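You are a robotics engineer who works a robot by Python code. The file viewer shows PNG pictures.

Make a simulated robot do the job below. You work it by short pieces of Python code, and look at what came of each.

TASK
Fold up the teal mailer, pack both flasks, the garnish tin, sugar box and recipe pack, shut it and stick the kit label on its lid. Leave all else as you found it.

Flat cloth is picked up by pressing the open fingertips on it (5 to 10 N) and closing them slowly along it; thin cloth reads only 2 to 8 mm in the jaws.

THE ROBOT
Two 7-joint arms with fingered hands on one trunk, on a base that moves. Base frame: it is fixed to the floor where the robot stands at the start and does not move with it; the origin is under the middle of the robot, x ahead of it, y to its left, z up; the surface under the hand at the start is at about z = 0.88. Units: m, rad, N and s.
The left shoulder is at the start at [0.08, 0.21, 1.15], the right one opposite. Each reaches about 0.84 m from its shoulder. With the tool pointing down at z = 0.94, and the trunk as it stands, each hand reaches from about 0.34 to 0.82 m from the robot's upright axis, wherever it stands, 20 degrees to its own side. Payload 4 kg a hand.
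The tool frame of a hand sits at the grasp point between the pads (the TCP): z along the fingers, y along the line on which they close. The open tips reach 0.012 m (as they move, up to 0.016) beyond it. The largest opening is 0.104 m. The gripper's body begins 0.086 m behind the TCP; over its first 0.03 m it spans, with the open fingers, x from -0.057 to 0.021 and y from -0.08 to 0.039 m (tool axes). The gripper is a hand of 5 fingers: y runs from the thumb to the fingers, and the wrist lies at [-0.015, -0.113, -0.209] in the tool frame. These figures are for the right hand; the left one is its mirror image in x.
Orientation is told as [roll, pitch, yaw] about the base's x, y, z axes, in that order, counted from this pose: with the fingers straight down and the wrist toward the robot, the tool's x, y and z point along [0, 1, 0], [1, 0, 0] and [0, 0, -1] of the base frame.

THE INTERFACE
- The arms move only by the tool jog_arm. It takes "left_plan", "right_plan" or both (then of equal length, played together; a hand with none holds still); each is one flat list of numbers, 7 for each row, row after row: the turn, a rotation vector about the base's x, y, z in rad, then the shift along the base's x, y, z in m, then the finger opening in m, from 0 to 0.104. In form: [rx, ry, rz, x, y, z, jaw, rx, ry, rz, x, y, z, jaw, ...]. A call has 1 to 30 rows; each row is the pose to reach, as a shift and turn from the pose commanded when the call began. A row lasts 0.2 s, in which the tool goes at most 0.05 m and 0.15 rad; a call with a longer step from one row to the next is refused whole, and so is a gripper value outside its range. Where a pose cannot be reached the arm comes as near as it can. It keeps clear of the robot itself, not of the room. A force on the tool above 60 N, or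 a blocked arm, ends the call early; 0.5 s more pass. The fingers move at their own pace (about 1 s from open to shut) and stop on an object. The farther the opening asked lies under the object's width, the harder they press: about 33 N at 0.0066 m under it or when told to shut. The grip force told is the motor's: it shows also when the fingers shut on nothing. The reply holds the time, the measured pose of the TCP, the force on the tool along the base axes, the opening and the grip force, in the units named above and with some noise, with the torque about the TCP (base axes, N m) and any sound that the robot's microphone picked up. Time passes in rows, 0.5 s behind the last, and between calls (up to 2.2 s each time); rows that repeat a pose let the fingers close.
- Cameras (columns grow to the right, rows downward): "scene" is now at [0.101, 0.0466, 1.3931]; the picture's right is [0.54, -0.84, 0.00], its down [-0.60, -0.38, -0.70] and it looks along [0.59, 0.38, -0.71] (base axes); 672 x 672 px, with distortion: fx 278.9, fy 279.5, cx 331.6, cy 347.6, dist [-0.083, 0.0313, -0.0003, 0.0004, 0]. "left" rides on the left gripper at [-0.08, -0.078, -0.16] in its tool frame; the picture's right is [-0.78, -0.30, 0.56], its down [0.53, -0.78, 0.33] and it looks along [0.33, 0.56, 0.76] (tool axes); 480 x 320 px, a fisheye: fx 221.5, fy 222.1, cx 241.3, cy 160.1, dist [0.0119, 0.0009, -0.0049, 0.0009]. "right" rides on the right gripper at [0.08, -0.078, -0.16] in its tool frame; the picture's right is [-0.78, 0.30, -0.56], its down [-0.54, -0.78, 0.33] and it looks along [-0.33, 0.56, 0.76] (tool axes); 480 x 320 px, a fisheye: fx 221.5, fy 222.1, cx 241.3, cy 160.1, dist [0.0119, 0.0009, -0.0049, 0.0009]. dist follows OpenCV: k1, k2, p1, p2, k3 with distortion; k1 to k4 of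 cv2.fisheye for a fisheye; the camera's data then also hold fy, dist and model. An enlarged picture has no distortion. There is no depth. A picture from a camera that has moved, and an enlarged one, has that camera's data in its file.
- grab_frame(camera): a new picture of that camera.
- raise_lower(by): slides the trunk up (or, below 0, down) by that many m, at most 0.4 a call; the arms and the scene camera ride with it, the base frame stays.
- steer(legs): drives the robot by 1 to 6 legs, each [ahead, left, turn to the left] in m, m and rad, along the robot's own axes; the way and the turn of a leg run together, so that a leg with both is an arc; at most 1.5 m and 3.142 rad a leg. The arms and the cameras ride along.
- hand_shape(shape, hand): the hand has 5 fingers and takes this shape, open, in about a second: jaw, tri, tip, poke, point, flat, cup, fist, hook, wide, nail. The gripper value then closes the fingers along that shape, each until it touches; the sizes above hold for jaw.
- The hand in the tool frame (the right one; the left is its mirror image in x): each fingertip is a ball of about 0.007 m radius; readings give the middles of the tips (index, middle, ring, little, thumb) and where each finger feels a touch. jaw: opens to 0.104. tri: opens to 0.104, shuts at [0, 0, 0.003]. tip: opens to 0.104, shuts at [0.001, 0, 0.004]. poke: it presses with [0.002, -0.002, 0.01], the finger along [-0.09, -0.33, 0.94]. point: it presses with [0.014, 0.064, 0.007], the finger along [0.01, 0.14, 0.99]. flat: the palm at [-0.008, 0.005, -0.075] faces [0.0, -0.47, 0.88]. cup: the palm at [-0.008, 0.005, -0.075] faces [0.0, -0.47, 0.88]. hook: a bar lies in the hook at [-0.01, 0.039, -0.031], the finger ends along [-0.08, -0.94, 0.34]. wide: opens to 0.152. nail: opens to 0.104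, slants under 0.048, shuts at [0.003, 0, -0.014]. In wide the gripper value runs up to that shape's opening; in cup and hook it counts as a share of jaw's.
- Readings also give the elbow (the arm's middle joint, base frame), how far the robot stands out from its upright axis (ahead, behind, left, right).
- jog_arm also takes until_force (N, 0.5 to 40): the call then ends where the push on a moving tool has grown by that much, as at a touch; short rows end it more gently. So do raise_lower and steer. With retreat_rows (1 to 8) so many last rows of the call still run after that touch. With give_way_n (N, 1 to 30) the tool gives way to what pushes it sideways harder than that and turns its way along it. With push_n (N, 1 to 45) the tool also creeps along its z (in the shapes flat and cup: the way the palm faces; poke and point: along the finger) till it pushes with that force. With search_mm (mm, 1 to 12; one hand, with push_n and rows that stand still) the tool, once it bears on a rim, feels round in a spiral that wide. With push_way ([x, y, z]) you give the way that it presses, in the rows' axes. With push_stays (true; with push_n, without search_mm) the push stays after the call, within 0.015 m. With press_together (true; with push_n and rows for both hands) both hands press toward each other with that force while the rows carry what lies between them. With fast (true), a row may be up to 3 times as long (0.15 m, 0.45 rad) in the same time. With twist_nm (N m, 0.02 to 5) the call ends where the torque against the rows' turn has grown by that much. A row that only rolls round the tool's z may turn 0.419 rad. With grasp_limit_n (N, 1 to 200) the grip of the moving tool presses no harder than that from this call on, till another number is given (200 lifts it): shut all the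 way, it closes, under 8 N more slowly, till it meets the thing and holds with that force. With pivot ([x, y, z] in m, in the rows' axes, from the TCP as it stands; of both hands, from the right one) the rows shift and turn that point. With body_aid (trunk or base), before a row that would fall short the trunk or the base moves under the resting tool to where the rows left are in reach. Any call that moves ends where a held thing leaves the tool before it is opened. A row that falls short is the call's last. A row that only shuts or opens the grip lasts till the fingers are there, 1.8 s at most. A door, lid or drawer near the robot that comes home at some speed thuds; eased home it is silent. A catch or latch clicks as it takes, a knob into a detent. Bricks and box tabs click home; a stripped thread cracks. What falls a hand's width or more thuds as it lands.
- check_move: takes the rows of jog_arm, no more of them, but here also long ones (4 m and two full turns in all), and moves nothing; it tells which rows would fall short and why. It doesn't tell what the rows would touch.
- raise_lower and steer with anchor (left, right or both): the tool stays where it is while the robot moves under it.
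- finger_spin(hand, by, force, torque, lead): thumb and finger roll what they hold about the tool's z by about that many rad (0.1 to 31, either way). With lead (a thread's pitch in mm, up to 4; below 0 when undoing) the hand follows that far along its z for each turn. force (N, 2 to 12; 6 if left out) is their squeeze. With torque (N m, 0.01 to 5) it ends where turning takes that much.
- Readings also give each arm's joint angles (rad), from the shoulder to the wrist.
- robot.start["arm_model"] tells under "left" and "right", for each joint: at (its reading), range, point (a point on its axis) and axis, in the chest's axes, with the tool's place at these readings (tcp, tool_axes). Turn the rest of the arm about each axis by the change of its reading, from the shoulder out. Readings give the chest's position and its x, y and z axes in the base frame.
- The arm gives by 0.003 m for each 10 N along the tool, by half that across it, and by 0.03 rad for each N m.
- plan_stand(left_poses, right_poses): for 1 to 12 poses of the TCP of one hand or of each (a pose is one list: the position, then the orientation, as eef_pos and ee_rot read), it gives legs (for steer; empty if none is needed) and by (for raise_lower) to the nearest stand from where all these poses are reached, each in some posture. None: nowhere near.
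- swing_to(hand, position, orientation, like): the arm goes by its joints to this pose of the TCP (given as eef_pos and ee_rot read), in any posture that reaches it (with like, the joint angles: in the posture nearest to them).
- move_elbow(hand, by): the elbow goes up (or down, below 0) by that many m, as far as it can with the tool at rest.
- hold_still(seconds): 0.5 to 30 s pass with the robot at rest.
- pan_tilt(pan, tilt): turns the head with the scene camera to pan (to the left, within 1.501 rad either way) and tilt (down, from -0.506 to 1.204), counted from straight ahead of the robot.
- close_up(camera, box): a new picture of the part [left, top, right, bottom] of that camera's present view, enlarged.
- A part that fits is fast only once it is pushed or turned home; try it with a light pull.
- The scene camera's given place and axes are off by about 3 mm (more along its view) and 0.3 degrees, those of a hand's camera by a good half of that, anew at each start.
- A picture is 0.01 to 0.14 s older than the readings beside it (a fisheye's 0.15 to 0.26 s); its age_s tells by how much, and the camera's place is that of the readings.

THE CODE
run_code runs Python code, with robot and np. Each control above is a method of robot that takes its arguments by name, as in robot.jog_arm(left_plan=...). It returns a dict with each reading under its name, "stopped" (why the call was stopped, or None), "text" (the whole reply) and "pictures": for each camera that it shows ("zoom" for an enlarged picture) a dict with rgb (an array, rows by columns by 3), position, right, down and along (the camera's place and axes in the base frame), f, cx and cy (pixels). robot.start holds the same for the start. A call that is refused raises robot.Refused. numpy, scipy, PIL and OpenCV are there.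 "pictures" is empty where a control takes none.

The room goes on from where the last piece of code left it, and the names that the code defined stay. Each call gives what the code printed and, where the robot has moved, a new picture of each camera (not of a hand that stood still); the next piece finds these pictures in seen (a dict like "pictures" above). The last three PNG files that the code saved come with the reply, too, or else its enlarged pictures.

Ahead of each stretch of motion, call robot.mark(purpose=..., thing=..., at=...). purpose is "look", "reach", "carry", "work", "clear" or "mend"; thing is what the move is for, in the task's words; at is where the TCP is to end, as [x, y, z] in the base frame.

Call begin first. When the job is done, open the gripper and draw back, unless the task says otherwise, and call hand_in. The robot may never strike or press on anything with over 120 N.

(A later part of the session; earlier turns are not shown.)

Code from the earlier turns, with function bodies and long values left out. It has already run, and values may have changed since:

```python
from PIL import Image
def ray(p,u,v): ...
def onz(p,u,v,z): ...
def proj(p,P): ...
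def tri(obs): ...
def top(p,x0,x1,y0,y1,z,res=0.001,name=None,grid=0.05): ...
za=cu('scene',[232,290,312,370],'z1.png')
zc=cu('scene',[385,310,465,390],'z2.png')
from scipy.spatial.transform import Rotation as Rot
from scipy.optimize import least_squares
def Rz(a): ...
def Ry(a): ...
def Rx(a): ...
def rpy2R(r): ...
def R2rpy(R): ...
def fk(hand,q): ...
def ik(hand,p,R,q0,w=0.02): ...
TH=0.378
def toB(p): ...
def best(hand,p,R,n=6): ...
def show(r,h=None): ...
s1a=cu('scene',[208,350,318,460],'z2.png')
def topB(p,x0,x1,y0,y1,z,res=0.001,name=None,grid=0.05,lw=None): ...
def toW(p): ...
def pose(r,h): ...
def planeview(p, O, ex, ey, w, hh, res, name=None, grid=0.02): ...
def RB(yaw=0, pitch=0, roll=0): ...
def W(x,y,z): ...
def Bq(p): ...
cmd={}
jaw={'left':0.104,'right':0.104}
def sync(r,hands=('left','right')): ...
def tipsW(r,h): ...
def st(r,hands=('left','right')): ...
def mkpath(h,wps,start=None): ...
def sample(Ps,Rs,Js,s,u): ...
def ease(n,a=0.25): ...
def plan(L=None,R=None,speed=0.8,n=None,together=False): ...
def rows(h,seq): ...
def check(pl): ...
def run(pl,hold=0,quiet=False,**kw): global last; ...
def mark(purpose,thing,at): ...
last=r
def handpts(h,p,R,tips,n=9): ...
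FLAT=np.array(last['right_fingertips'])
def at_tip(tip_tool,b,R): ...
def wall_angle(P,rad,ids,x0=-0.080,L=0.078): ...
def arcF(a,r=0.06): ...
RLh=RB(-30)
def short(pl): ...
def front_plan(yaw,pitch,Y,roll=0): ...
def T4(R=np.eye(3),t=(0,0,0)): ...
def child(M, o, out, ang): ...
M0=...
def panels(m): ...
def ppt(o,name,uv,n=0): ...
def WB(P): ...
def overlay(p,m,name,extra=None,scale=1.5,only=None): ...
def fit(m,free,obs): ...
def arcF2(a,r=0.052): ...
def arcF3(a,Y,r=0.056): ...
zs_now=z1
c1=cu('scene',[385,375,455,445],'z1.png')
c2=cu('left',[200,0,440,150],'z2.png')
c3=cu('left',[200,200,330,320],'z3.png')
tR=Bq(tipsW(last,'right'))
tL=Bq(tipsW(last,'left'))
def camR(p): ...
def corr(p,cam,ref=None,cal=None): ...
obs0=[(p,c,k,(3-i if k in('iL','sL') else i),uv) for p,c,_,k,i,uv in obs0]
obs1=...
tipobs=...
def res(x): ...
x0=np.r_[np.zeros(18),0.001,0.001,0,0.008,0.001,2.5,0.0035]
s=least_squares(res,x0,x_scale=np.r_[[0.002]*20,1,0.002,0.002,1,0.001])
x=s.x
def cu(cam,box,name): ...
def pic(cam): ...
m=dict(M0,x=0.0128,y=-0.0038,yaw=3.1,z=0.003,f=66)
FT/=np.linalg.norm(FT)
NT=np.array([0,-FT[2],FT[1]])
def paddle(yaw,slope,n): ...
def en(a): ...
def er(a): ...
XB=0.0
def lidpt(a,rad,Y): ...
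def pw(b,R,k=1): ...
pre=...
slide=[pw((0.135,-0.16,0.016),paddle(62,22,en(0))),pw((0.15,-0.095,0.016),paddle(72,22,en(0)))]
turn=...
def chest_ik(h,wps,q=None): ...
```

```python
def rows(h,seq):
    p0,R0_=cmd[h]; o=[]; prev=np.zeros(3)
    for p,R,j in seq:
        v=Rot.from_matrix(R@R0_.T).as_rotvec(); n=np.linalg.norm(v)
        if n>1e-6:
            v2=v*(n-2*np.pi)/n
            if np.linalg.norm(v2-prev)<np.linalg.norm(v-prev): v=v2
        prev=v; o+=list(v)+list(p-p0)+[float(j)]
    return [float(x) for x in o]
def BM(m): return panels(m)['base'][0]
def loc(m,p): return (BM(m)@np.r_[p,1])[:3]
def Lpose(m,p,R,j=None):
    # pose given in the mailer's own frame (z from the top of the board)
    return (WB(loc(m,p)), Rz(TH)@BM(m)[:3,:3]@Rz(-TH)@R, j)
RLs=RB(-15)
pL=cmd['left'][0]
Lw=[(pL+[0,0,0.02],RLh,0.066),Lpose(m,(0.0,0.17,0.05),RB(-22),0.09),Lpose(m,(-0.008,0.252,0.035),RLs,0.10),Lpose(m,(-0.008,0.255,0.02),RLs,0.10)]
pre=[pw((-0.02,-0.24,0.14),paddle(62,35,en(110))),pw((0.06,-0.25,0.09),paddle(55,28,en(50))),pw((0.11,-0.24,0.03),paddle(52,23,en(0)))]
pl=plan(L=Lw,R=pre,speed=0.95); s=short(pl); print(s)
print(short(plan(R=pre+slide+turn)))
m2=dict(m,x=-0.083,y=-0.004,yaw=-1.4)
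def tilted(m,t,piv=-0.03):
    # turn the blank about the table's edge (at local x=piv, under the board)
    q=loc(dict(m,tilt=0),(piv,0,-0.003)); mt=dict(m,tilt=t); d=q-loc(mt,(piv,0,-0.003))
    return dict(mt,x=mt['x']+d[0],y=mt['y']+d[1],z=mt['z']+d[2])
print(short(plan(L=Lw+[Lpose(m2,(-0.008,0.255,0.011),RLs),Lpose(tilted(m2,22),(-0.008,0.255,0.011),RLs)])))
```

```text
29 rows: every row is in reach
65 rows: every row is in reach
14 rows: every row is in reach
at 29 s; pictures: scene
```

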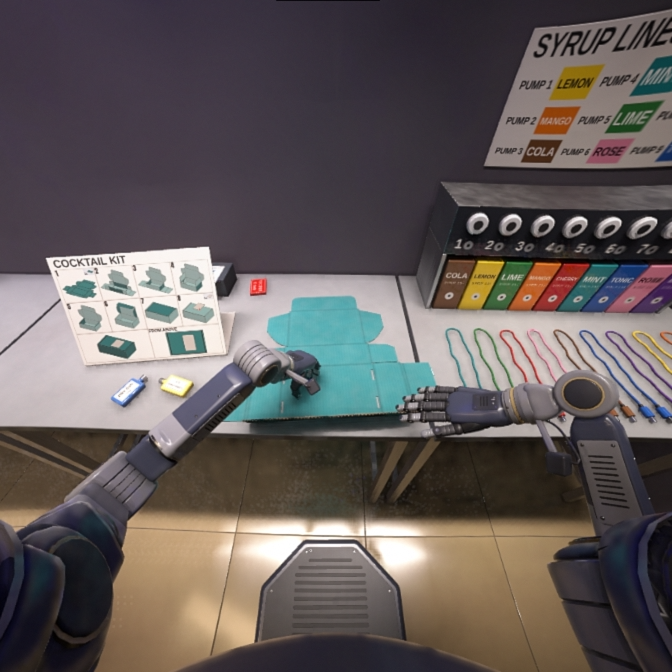

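```python
mark('reach','teal mailer',Lw[-1][0])
r=run(pl)
pt=Lpose(m,(-0.008,0.255,0.006),RLs,0.10)
r=run(plan(L=[pt],n=4),until_force=3)
print(Bq(tipsW(r,'left')))
z1=cu('scene',[200,280,450,530],'z1.png')
```

```text
left B [-0.0086  0.2522  0.017 ] roll,-pitch,yaw [  0.2  -0.1 -11.9] F [-0.4 -0.4 -0.7] T [ 0.01 -0.01  0.04] open 0.0984 grip 0.1 q [ 1.31  0.59 -1.41  1.77  0.57 -1.17  0.04]
right B [ 0.0964 -0.2724  0.1305] roll,-pitch,yaw [-179.6   62.    52.3] F [-0.4 -0.1  0. ] T [ 0.01 -0.   -0.02] open 0.0 grip 0.1 q [ 1.1   0.7  -1.03  1.04  2.04 -1.16  1.52]
  > left joints allow a turn about the tool's z of: [3.142, -1.571]
  > right joints allow a turn about the tool's z of: [0.873, -2.443]
left B [-0.0084  0.251   0.015 ] roll,-pitch,yaw [  0.2  -0.1 -11.9] F [-0.9  0.6  0.1] T [-0.01  0.    0.01] open 0.0978 grip 0.0 q [ 1.31  0.58 -1.41  1.76  0.57 -1.17  0.04]
  > left joints allow a turn about the tool's z of: [3.142, -1.571]
  > stopped in row 3 (left hand): the force on the tool changed by as much as was asked; the commanded pose now lies on the row's line, as far along as the tool got
STOPPED stopped in row 3 (left hand): the force on the tool changed by as much as was asked; the commanded pose now lies on the row's line, as far along as the tool got
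[[ 0.0447  0.2342  0.0108]
 [ 0.0497  0.2506  0.0105]
 [ 0.0541  0.2661  0.0155]
 [ 0.055   0.2818  0.0325]
 [-0.0641  0.2628  0.0129]]
at 37 s; pictures: scene, right, left, z1.png
```

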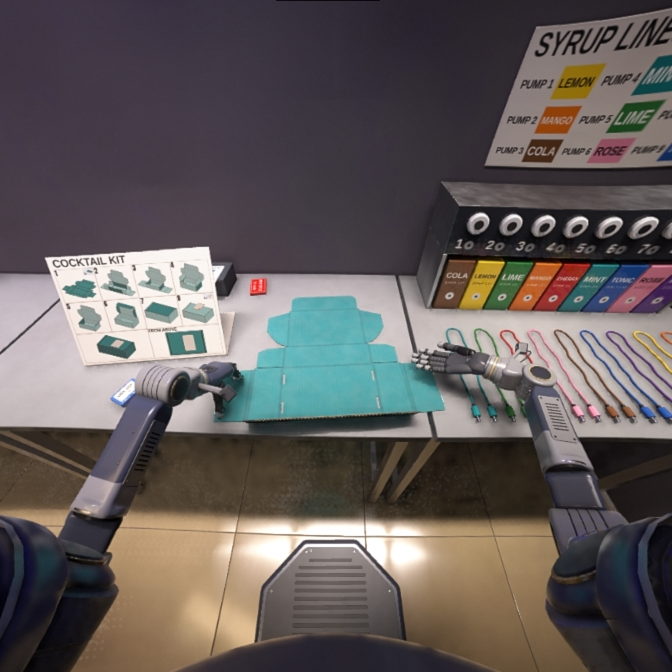

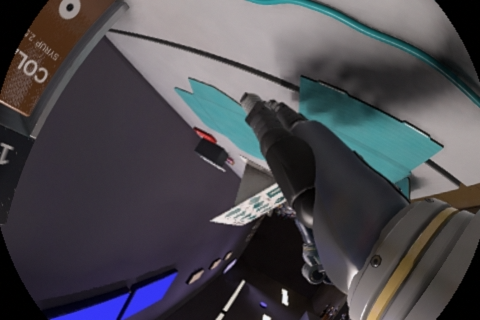

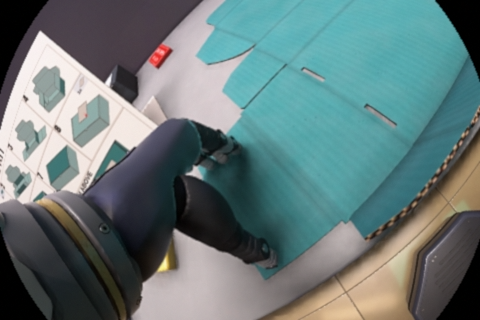

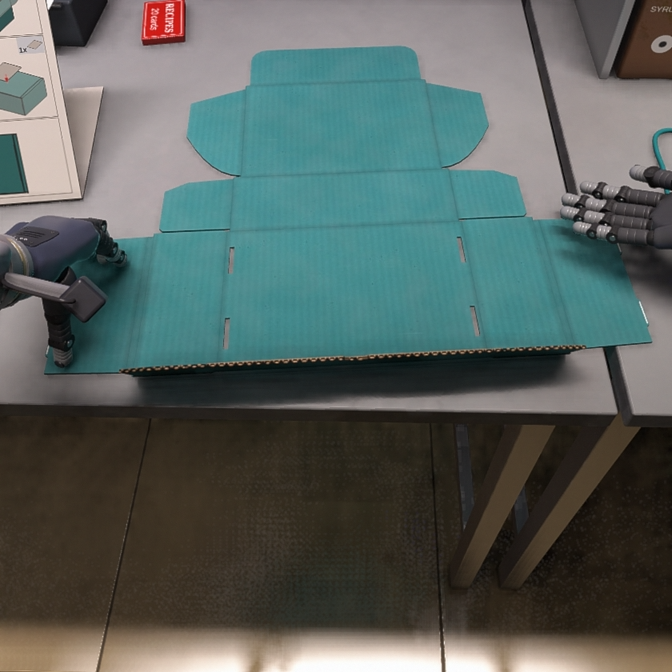

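```python
zbh=cu('right',[185,115,295,225],'z2.png')
Image.fromarray(zbh['rgb']).rotate(140,resample=Image.BICUBIC,expand=True).resize((1000,1000),Image.BICUBIC).save('z2.png')
overlay(z1,m,'o1.png')
```

```text
at 37 s; pictures: z2.png, o1.png
```

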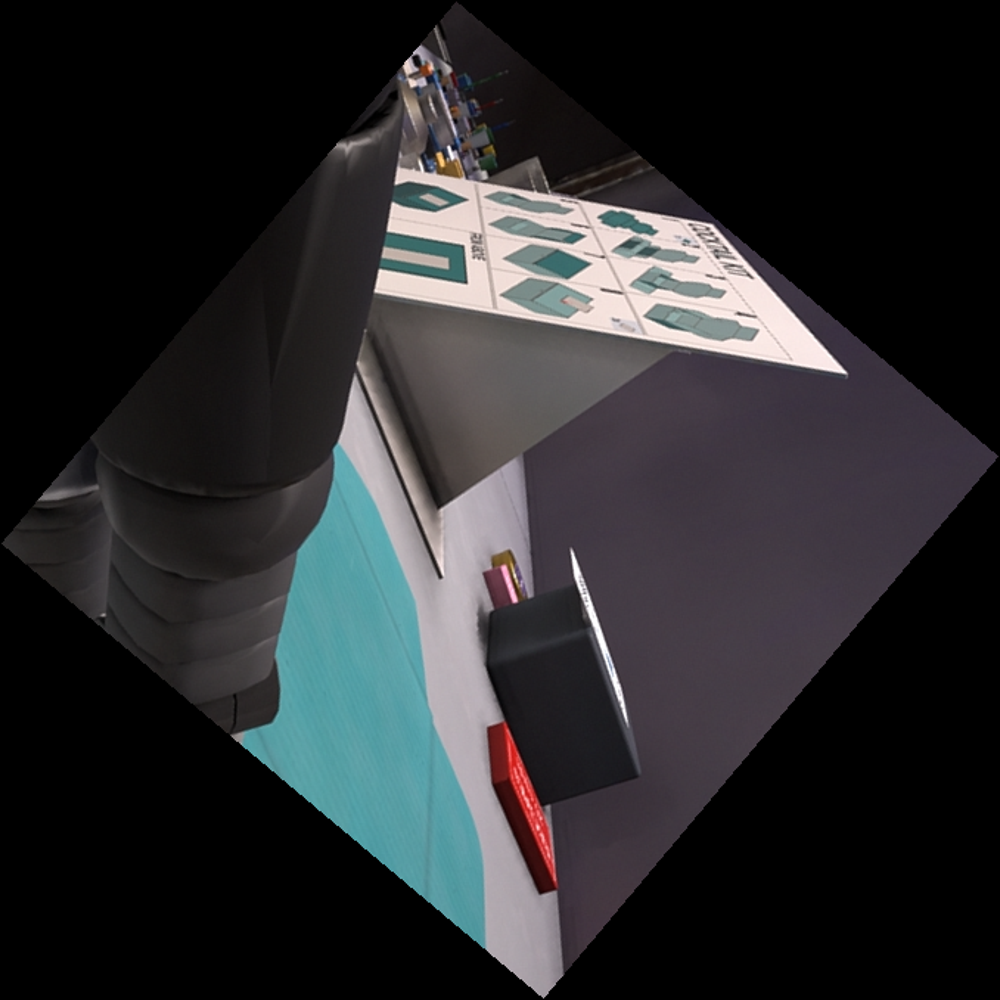

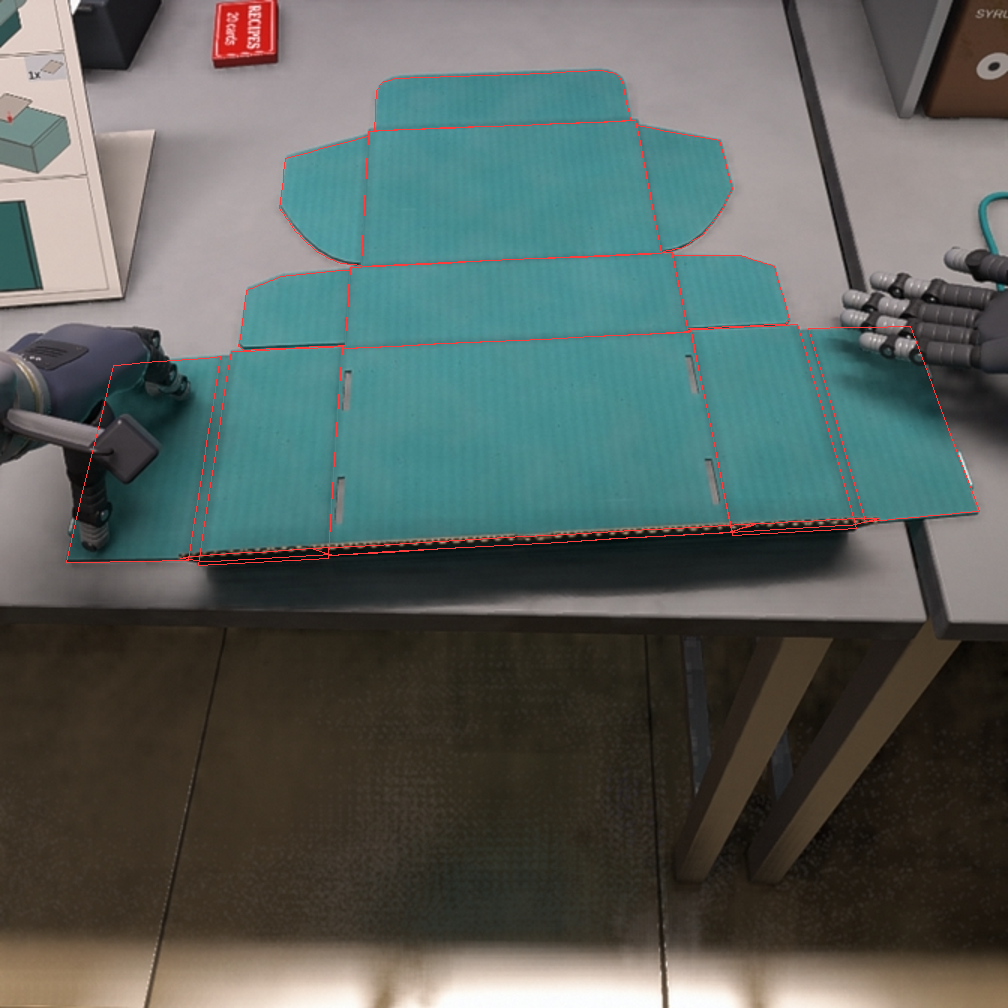

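```python
def rel(m,p,R):
    B=BM(m); return (np.linalg.inv(B)@np.r_[Bq(p),1])[:3], Rz(TH)@B[:3,:3].T@Rz(-TH)@R
hp,hR=rel(m,*cmd['left']); hR=Rz(TH)@Ry(np.radians(-1.0))@Rz(-TH)@hR
print(hp)
seq=[Lpose(m,hp,hR,0.10)]*3+plan(L=[Lpose(m2,hp,hR,0.10)],n=9)['left']
mark('work','teal mailer',seq[-1][0])
r=run({'left':seq},hold=1,push_n=9,push_stays=True)
print(Bq(tipsW(r,'left')))
z1=cu('scene',[200,290,460,550],'z1.png'); overlay(z1,m2,'o1.png')
```

```text
[-0.0074  0.2556  0.012 ]
left B [-0.0832  0.2529  0.0112] roll,-pitch,yaw [  0.5  -2.  -16.1] F [0.2 0.5 5.9] T [-0.07 -0.33  0.04] open 0.0975 grip 0.1 q [ 1.87  0.49 -1.82  1.99  0.6  -1.15 -0.17]
  > left_still pressing with: 9
  > left_touch: [-, [0.0083, 0.0624, 0.0102], -, -, -]
  > left joints allow a turn about the tool's z of: [3.491, -1.745]
[[-0.0285  0.2312  0.0105]
 [-0.0229  0.2472  0.011 ]
 [-0.0197  0.2635  0.0138]
 [-0.0226  0.2789  0.0303]
 [-0.1378  0.2687  0.0072]]
at 40 s; pictures: scene, left, z1.png, o1.png
```

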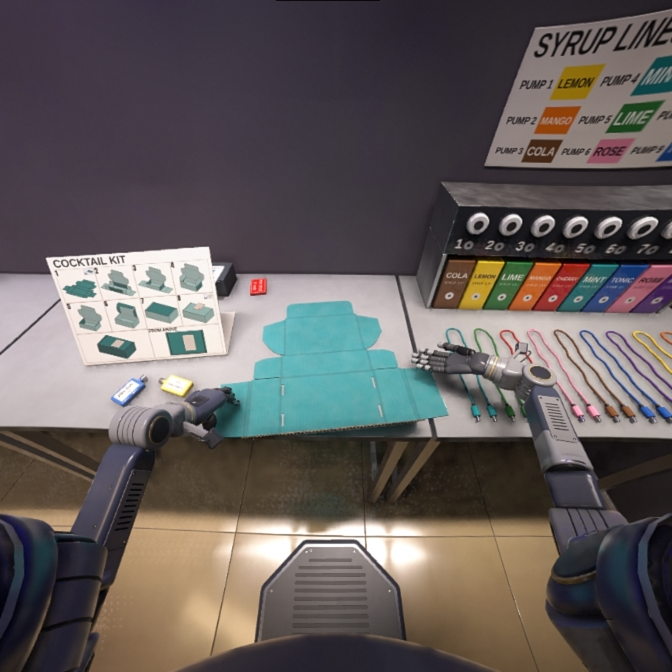

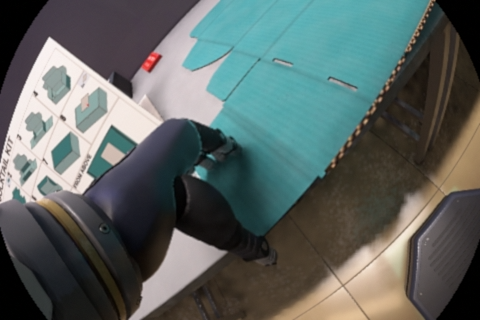

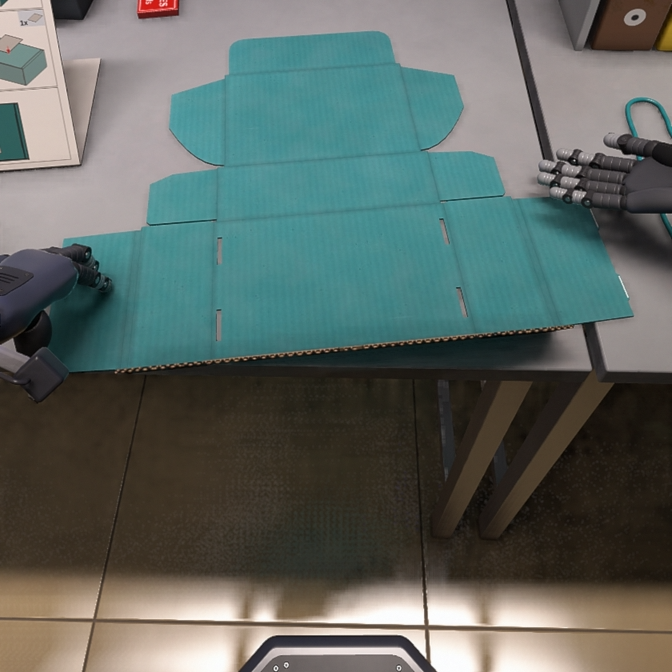

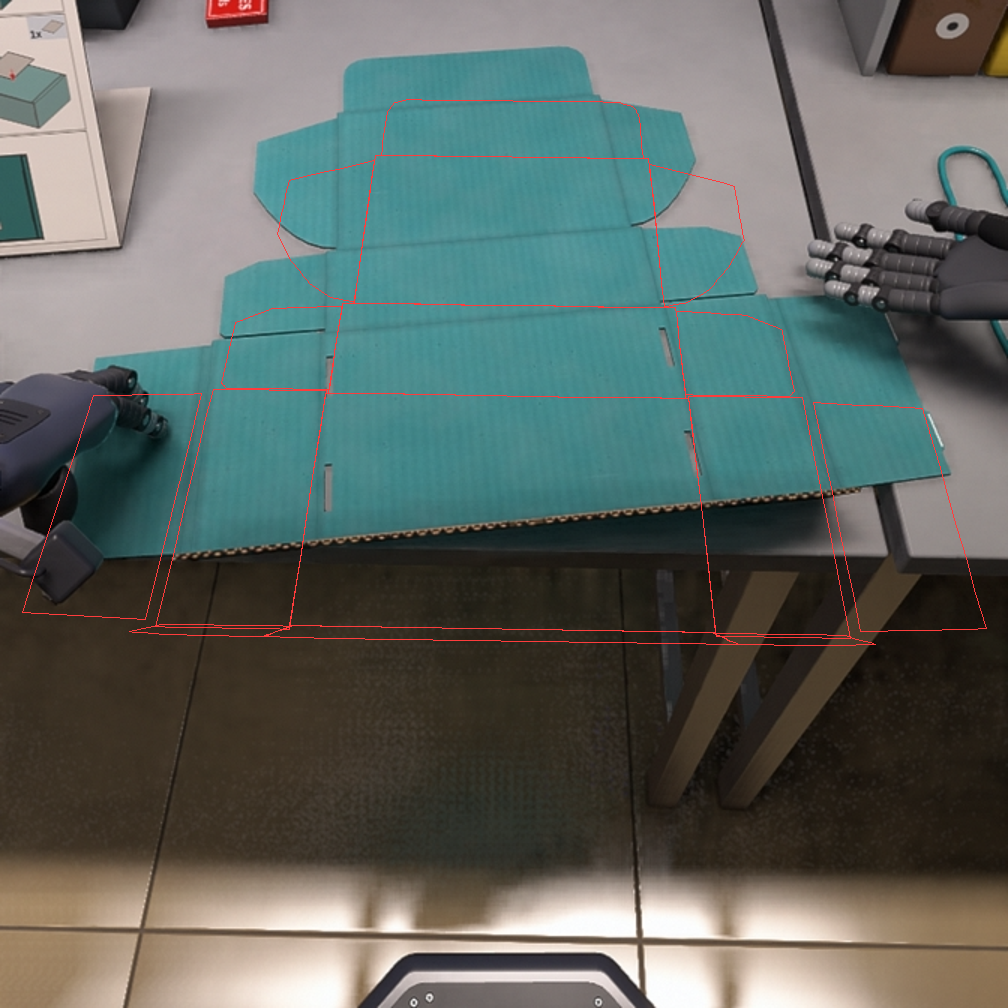

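```python
m=fit(m,['x','y','yaw'],[(z1,'iR',2,(633,316)),(z1,'iL',2,(64,239)),(z1,'eBR',1,(503,195)),(z1,'lid',0,(224,167)),(z1,'lid',3,(421,151)),(z1,'lid',1,(225,76)),(z1,'lid',2,(400,64))])
overlay(z1,m,'o1.png')
print(last['text'])
zl=cu('left',[180,100,340,290],'z2.png')
```

```text
{'x': -0.0161, 'y': -0.0051, 'yaw': 5.4845} res [ 1.  -0.5 -0.5 -0.5 -0.4  0.9  0.8 -0.4 -0.8  0.4  0.6  0.  -0.9  0.1]
time_s: 39.9
left_eef_pos: [0.4317, 0.5173, 0.8912]
left_ee_rot: [0.008, -0.035, 0.097]
left_contact_force: [0.0, 0.5, 5.9]
left_still pressing with: 9
left_wrist_torque: [0.06, -0.33, 0.04]
left_opening: 0.0975
left_grasp_force: 0.1
left_shape: jaw
left_fingertips: [[-0.0058, 0.0585, 0.0027], [0.0112, 0.0595, 0.0024], [0.0277, 0.0581, -0.0003], [0.0419, 0.0517, -0.017], [0.0, -0.0569, 0.002]]
left_touch: [-, [0.0083, 0.0624, 0.0102], -, -, -]
left_joint angles: [1.869, 0.492, -1.815, 1.986, 0.595, -1.15, -0.171]
left_elbow: [0.0316, 0.455, 1.0058]
right_eef_pos: [0.7924, 0.0952, 1.0108]
right_ee_rot: [-3.134, 1.079, 1.291]
right_contact_force: [0.2, -0.4, 0.6]
right_wrist_torque: [-0.02, -0.03, 0.05]
right_opening: 0.0
right_grasp_force: 0.0
right_shape: flat
right_fingertips: [[0.0118, 0.0957, -0.025], [-0.0104, 0.1061, -0.0197], [-0.0334, 0.0978, -0.0237], [-0.0552, 0.0753, -0.0357], [0.0398, 0.0568, -0.0468]]
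right_joint angles: [1.093, 0.696, -1.035, 1.035, 2.037, -1.159, 1.52]
right_elbow: [0.4159, -0.1752, 1.0298]
left joints allow a turn about the tool's z of: [3.491, -1.745]
trunk travel left (down, up): [-0.642, 0.198]
robot x, y, heading: [0.1377, 0.1277, 0.367]
stands out: [0.637, 0.27, 0.407, 0.499]
chest position: [0.1376, 0.1269, 1.2675]
chest axes: [[0.9327, 0.3607, -0.0014], [-0.3607, 0.9327, 0.0004], [0.0015, 0.0001, 1.0]]
head pan, tilt: [0.0, 0.848]
at 40 s; pictures: o1.png, z2.png
```

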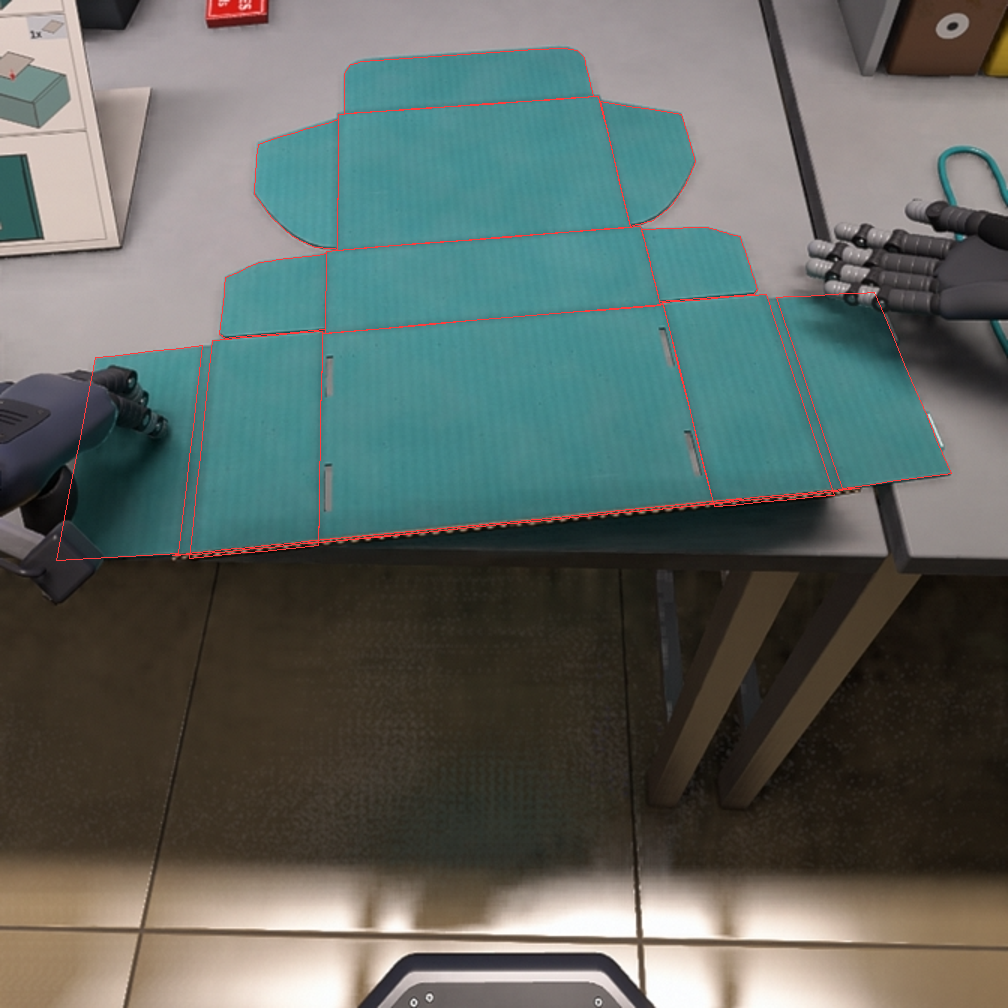

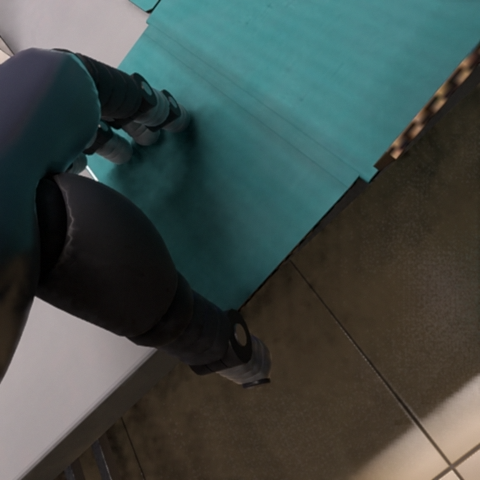

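```python
LIDX=np.array([-0.0058,0.0575,0.003]); LTH=np.array([0,-0.057,0.002])
RLp=RB(-12,-4,8)
a0=loc(m,(0.094,0.245,0)); a0[2]=0.012
b0=loc(m,(0.097,-0.228,0)); b0[2]=0.0135
RRp=paddle(52,25,en(0))
pL=cmd['left'][0]
Lw=[(pL+[0,0,0.02],cmd['left'][1],0.10),(at_tip(LIDX,a0+[-0.01,0,0.018],RLp),RLp,0.10),(at_tip(LIDX,a0,RLp),RLp,0.10)]
FLU=np.array(last['right_fingertips'])
Rw=[(at_tip(FLU[1],b0,RRp),RRp)]
pl=plan(L=Lw,R=Rw,speed=0.6); print(short(pl))
mark('mend','teal mailer',Lw[-1][0])
r=run(pl)
r=run({'left':[cmd['left']+(0.10,)]*6,'right':[cmd['right']+(0.104,)]*6},push_n=2.5,push_way=[0,0,-1])
print(Bq(tipsW(r,'left'))); print(Bq(tipsW(r,'right')))
z1=cu('scene',[200,290,460,550],'z1.png')
```

```text
5 rows: every row is in reach
left B [-0.0034  0.2633  0.0173] roll,-pitch,yaw [  7.9   4.1 -12. ] F [-0.8 -0.2 -0.5] T [ 0.01 -0.    0.01] open 0.0961 grip 0.0 q [ 1.19  0.65 -1.38  1.74  0.46 -1.26  0.09]
right B [ 0.091  -0.2511  0.1178] roll,-pitch,yaw [-179.7   64.    52.1] F [-0.5 -0.7 -0.3] T [ 0.   -0.02  0.01] open 0.0 grip 0.1 q [ 1.12  0.65 -1.08  1.11  1.97 -1.11  1.56]
  > left joints allow a turn about the tool's z of: [3.142, -1.571]
  > right joints allow a turn about the tool's z of: [0.873, -2.443]
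left B [-0.0029  0.2625  0.0145] roll,-pitch,yaw [  8.    3.8 -12. ] F [-0.5  0.9  2.4] T [ 0.01 -0.13  0.04] open 0.0954 grip 0.1 q [ 1.19  0.64 -1.39  1.74  0.45 -1.25  0.09]
right B [ 0.0917 -0.252   0.1124] roll,-pitch,yaw [-179.7   64.1   52.1] F [ 0.7 -0.3  0.4] T [ 0.   -0.02  0.  ] open 0.0 grip 0.0 q [ 1.11  0.64 -1.07  1.09  1.97 -1.11  1.54]
  > left_mean force: [-0.54, -0.2, 1.69]
  > left_touch: [[-0.0067, 0.0574, 0.0088], [0.0072, 0.06, 0.0109], -, -, -]
  > right_mean force: [0.05, 0.09, 0.03]
  > left joints allow a turn about the tool's z of: [3.142, -1.571]
  > right joints allow a turn about the tool's z of: [0.873, -2.443]
[[ 0.051   0.2453  0.0063]
 [ 0.0553  0.2618  0.0095]
 [ 0.0598  0.2772  0.0148]
 [ 0.0571  0.2898  0.0337]
 [-0.0597  0.275   0.0163]]
[[ 0.1127 -0.244   0.0154]
 [ 0.101  -0.223   0.0084]
 [ 0.0784 -0.2145  0.0141]
 [ 0.0486 -0.2173  0.0292]
 [ 0.1122 -0.2901  0.0408]]
at 43 s; pictures: scene, right, left, z1.png
```

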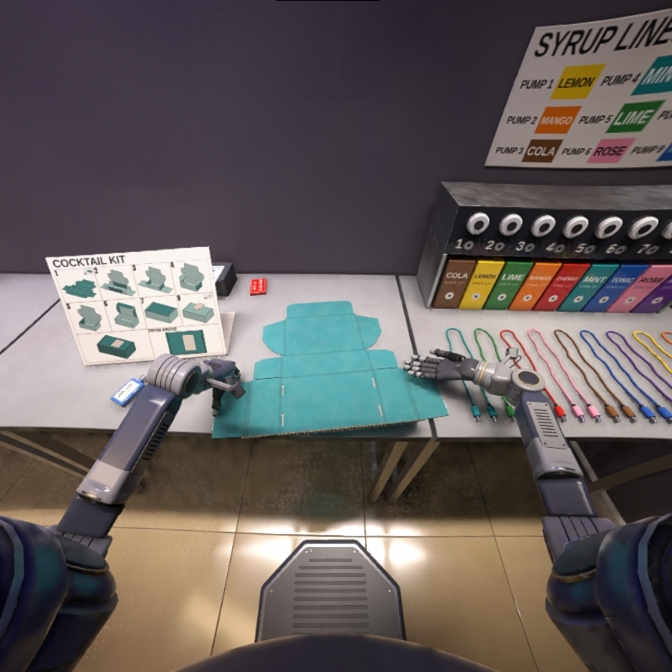

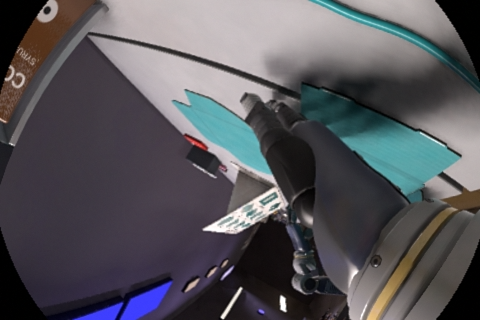

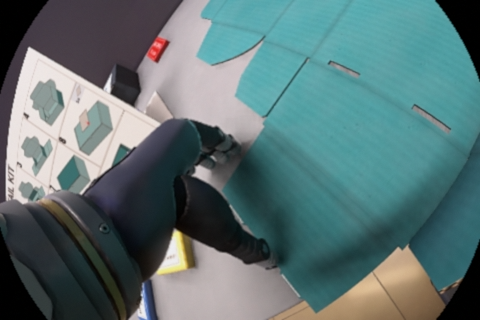

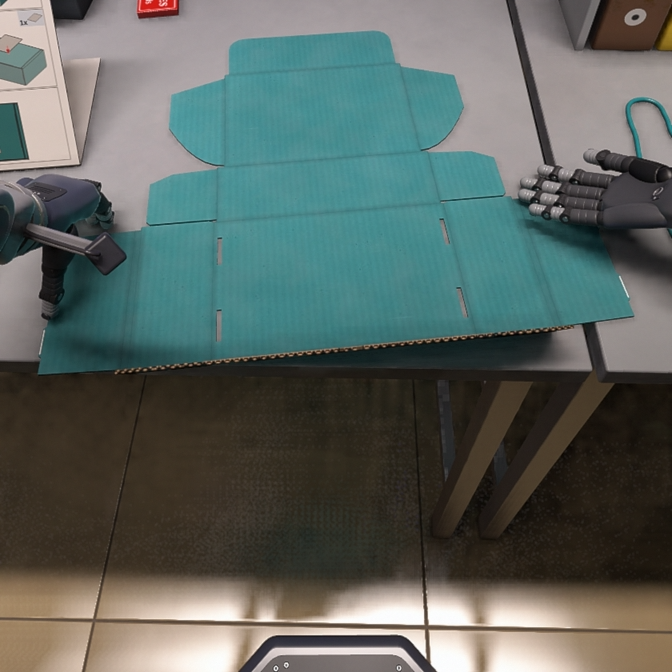

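```python
tL=Bq(tipsW(last,'left'))[0]; tR=Bq(tipsW(last,'right'))[1]
dL=np.array([0.0055-tL[0],0.241-tL[1],0]); dR=np.array([-0.0045-tR[0],-0.232-tR[1],0])
wv=lambda d: np.array(d)@Rz(TH).T
pl=plan(L=[(cmd['left'][0]+wv(dL),cmd['left'][1],0.10)],R=[(cmd['right'][0]+wv(dR),cmd['right'][1])],n=10)
pl={h:[cmd[h]+(jaw[h],)]*2+s for h,s in pl.items()}
print(short(pl))
mark('work','teal mailer',pl['right'][-1][0])
r=run(pl,push_n=2.5,push_way=[0,0,-1])
print(Bq(tipsW(r,'left'))); print(Bq(tipsW(r,'right')))
z1=cu('scene',[200,290,460,550],'z1.png'); overlay(z1,m2,'o1.png')
```

```text
12 rows: every row is in reach
left B [-0.0501  0.2597  0.0162] roll,-pitch,yaw [  7.8   3.7 -12. ] F [ 1.2 -0.9  2.4] T [-0.01 -0.15  0.02] open 0.0958 grip 0.1 q [ 1.43  0.52 -1.55  1.9   0.38 -1.3   0.04]
right B [-0.014  -0.26    0.1102] roll,-pitch,yaw [-179.8   63.7   51.9] F [0.8 0.1 3.6] T [ 0.09 -0.19 -0.04] open 0.0 grip 0.0 q [ 1.61  0.37 -1.19  1.42  1.72 -1.36  1.6 ]
  > left_touch: [-, [0.0072, 0.0589, 0.012], -, -, -]
  > right_touch: [-, [-0.0128, 0.1056, -0.0284], -, -, -]
  > left joints allow a turn about the tool's z of: [3.491, -1.571]
  > right joints allow a turn about the tool's z of: [1.396, -1.92]
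[[ 0.0026  0.2427  0.0093]
 [ 0.0064  0.2593  0.0096]
 [ 0.0126  0.2744  0.0166]
 [ 0.0107  0.2872  0.0357]
 [-0.1069  0.2722  0.0179]]
[[ 0.0075 -0.2516  0.0133]
 [-0.004  -0.2301  0.0065]
 [-0.0267 -0.2219  0.0121]
 [-0.0566 -0.2246  0.027 ]
 [ 0.0067 -0.2978  0.0385]]
at 46 s; pictures: scene, right, left, z1.png, o1.png
```

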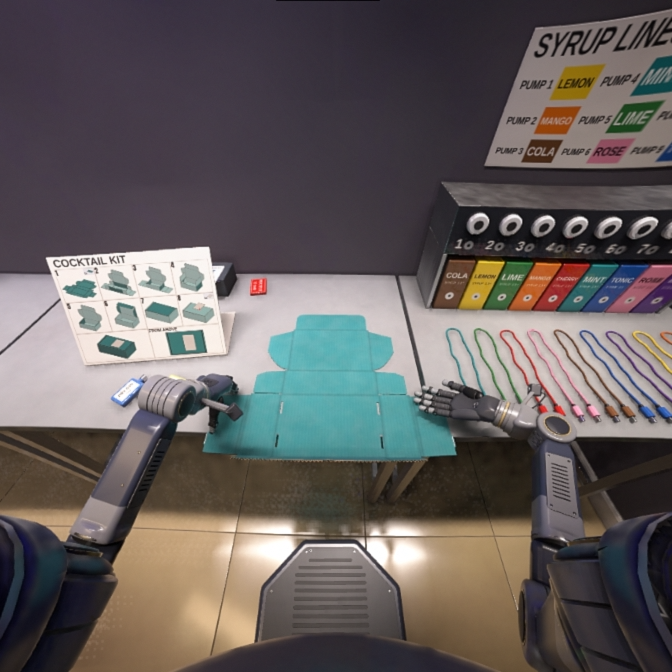

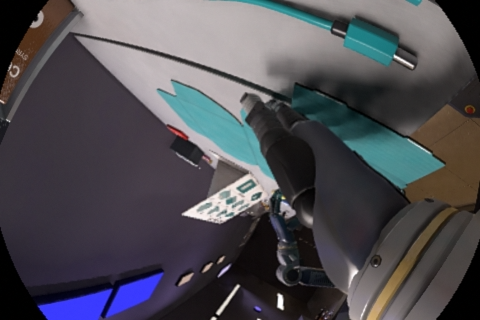

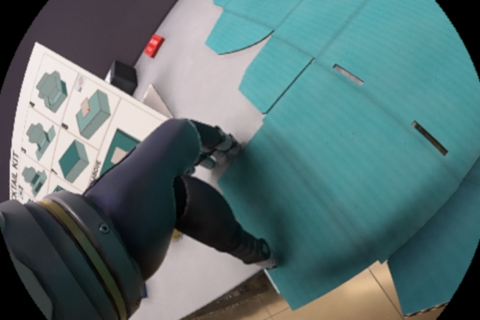

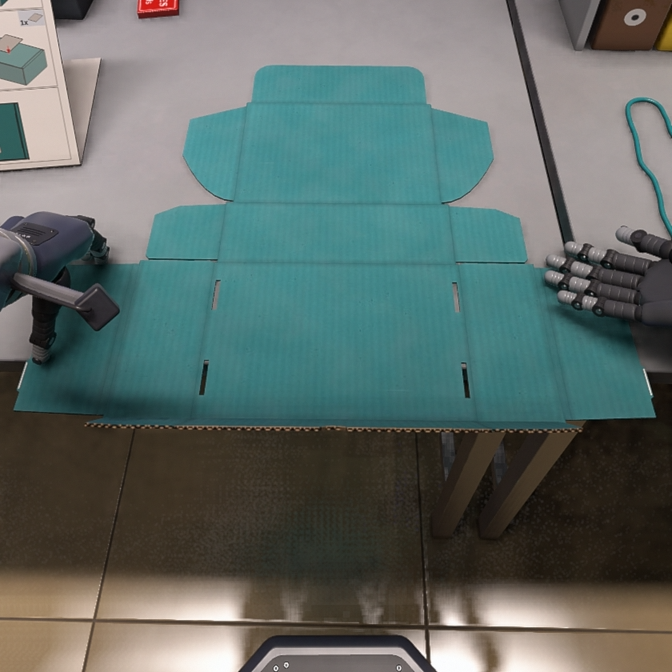

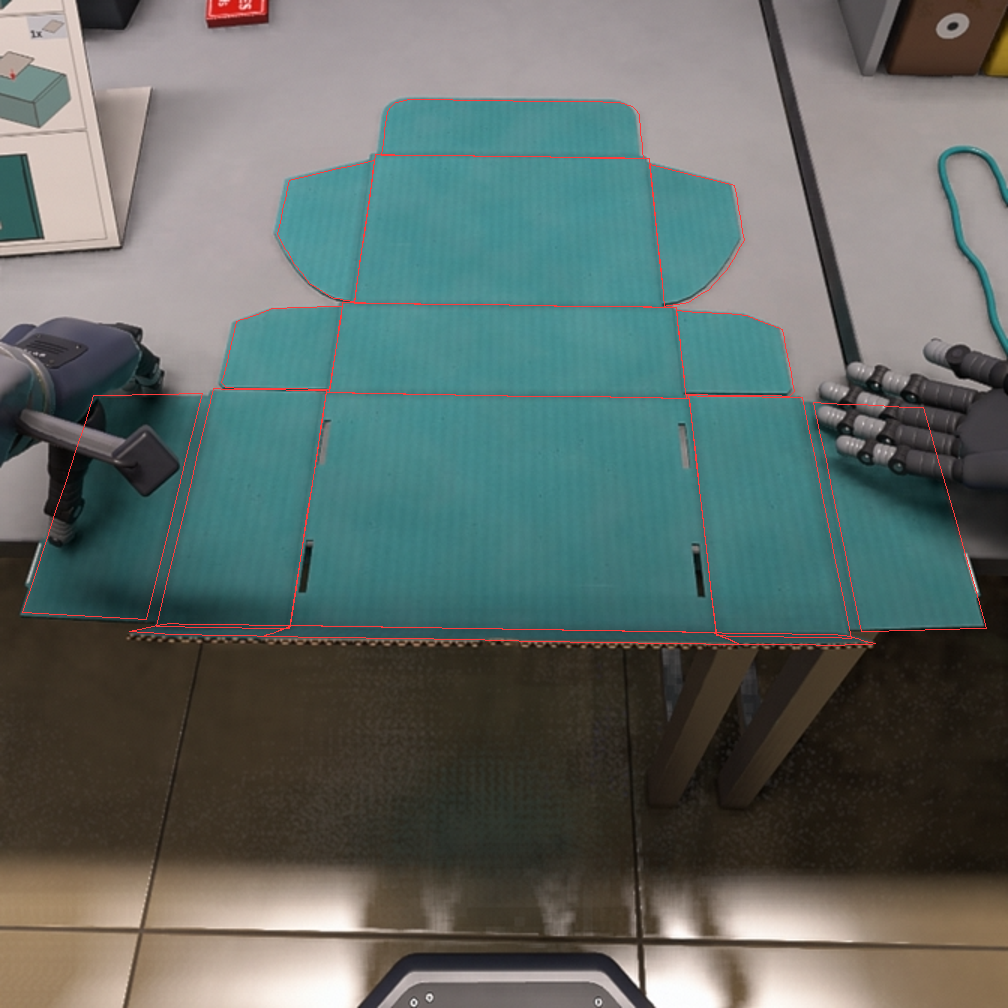

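```python
m=fit(dict(m2),['x','y','yaw'],[(z1,'iR',2,(655,417)),(z1,'iL',1,(14,410)),(z1,'eBR',1,(526,262)),(z1,'lid',0,(235,202)),(z1,'lid',3,(440,203)),(z1,'lid',1,(247,102)),(z1,'lid',2,(431,104))])
m=fit(m,['f'],[(z1,'eFL',3,(84,425)),(z1,'eFR',3,(582,429)),(z1,'f',(0.078,0.05),(258,428))])
RLs=RB(-14,0,12)
LIDX=np.array([-0.006,0.058,0.003]); LTH=np.array([0,-0.059,0.002])
# level the two tips
for pit in np.arange(-3,4,0.25):
    R_=RB(-14,pit,12); 
    if (R_@LIDX)[2]>=(R_@LTH)[2]+0.0005: break
RLs=R_; print('pitch',pit)
hp=np.array([-0.004,0.252,0.0095]); hR=RLs
print('tips local',[(hp+Rz(-TH)@hR@t).round(4) for t in (LIDX,LTH)])
Lw=[(cmd['left'][0]+[0,0,0.011],cmd['left'][1],0.104),Lpose(m,hp+[0,0,0.007],hR,0.104)]
Rw=[(cmd['right'][0]+[0,0,0.012]+wv([0.012,0,0]),cmd['right'][1]),(at_tip(FLU[1],(0.11,-0.225,0.02),paddle(52,23,en(0))),paddle(52,23,en(0)))]
pl=plan(L=Lw,R=Rw,speed=0.6); print(short(pl))
mark('reach','teal mailer',Lw[-1][0])
r=run(pl)
r=run({'left':[cmd['left']+(0.104,)]*8},push_n=16,push_way=[0,0,-1],push_stays=True)
print(Bq(tipsW(r,'left')))
```

```text
{'x': -0.0822, 'y': -0.0029, 'yaw': -1.067} res [ 1.  -0.9 -0.1 -0.7 -1.4  0.4 -0.8 -0.2  1.1  0.8  0.9  1.  -0.7  0.7]
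{'f': 64.867} res [  1.3  -2.2   0.5  -0.9 138.7   0.6]
pitch 1.5
tips local [array([0.0511, 0.2329, 0.0068]), array([-0.0611,  0.2667,  0.006 ])]
5 rows: every row is in reach
left B [-0.0799  0.2487  0.0158] roll,-pitch,yaw [ 11.9  -1.5 -15.1] F [-0.3  0.1  0.5] T [ 0.01  0.01 -0.01] open 0.1002 grip 0.1 q [ 1.77  0.55 -1.94  2.06  0.27 -1.15  0.07]
right B [ 0.0997 -0.2579  0.1209] roll,-pitch,yaw [-179.6   62.2   52.4] F [-0.3 -0.4  0.5] T [-0.01  0.07  0.  ] open 0.0 grip 0.0 q [ 1.06  0.66 -1.    1.04  1.99 -1.14  1.52]
  > left joints allow a turn about the tool's z of: [3.84, -1.92]
  > right joints allow a turn about the tool's z of: [0.873, -2.269]
!! short left [-0.0815  0.2491  0.0195] [-0.081   0.2477  0.0105]
left B [-0.081   0.2477  0.0105] roll,-pitch,yaw [ 12.1  -1.4 -14.7] F [ 0.1  1.3 17.1] T [0.06 0.29 0.02] open 0.0951 grip 0.0 q [ 1.77  0.55 -1.96  2.04  0.26 -1.13  0.07]
  > left_mean force: [0.88, 0.6, 13.66]
  > left_still pressing with: 16
  > left_touch: [[-0.0093, 0.0616, 0.0078], [0.0075, 0.0627, 0.0105], -, -, [-0.0017, -0.0678, 0.0051]]
  > right_mean force: [0.04, 0.06, -0.13]
  > left joints allow a turn about the tool's z of: [3.84, -1.92]
[[-0.0259  0.2261  0.0089]
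 [-0.0203  0.2439  0.01  ]
 [-0.0166  0.2596  0.0176]
 [-0.0173  0.2703  0.0393]
 [-0.1396  0.264   0.0079]]
at 50 s; pictures: scene, right, left
```

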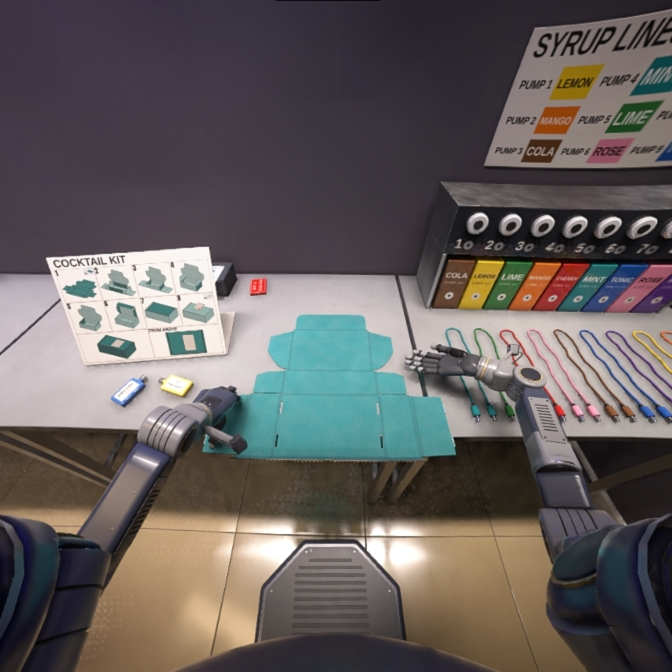

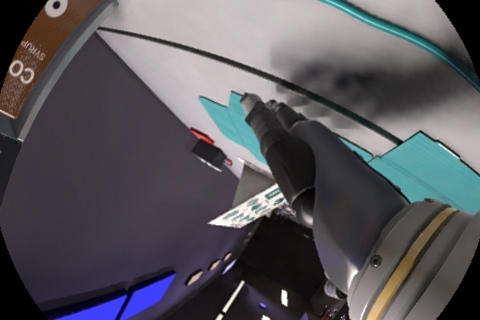

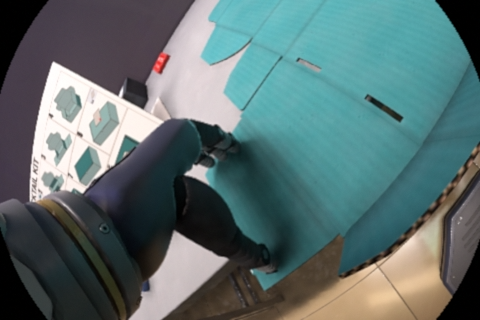

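```python
print(Bq(tipsW(last,'right')), ppt(panels(m),'eBR',3))
def rock(pose_,deg):
    ax=Rz(TH)@Rz(np.radians(-1.4))@np.array([0,-1.,0]); Q=Rot.from_rotvec(ax*np.radians(deg)).as_matrix(); o=W(-0.1067,0.25,0.0)
    return (o+Q@(pose_[0]-o),Q@pose_[1],0.104)
Lflat=cmd['left']
seq=[rock(Lflat,20*t) for t in ease(8)]
print(short({'left':seq}))
mark('work','teal mailer',seq[-1][0])
r=run({'left':seq},push_n=15,push_way=list(wv([0.17,0,-0.98])),push_stays=True)
print(Bq(tipsW(r,'left')))
z1=cu('scene',[200,290,460,550],'z1.png'); z2=cu('right',[170,60,400,220],'z2.png')
```

```text
[[ 0.1215 -0.2483  0.025 ]
 [ 0.11   -0.2261  0.0184]
 [ 0.0872 -0.2188  0.0239]
 [ 0.0571 -0.222   0.0383]
 [ 0.1206 -0.2951  0.049 ]] [ 0.055 -0.208  0.003]
8 rows: every row is in reach
left B [-0.0881  0.2482  0.0203] roll,-pitch,yaw [ 17.  -20.5 -16.5] F [-3.7  1.9 16.3] T [ 0.14  0.48 -0.09] open 0.0935 grip 0.0 q [ 1.86  0.92 -2.4   2.09 -0.39 -0.67  0.88]
  > left_still pressing with: 15
  > left_touch: [[-0.0094, 0.0562, 0.0097], -, -, -, [-0.0033, -0.0656, 0.0067]]
  > left joints allow a turn about the tool's z of: [1.222, -2.443]
[[-0.0413  0.2311  0.0325]
 [-0.0314  0.2431  0.0399]
 [-0.0297  0.2593  0.0486]
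 [-0.0375  0.2703  0.0687]
 [-0.1407  0.2642 -0.001 ]]
at 53 s; pictures: scene, left, z1.png, z2.png
```

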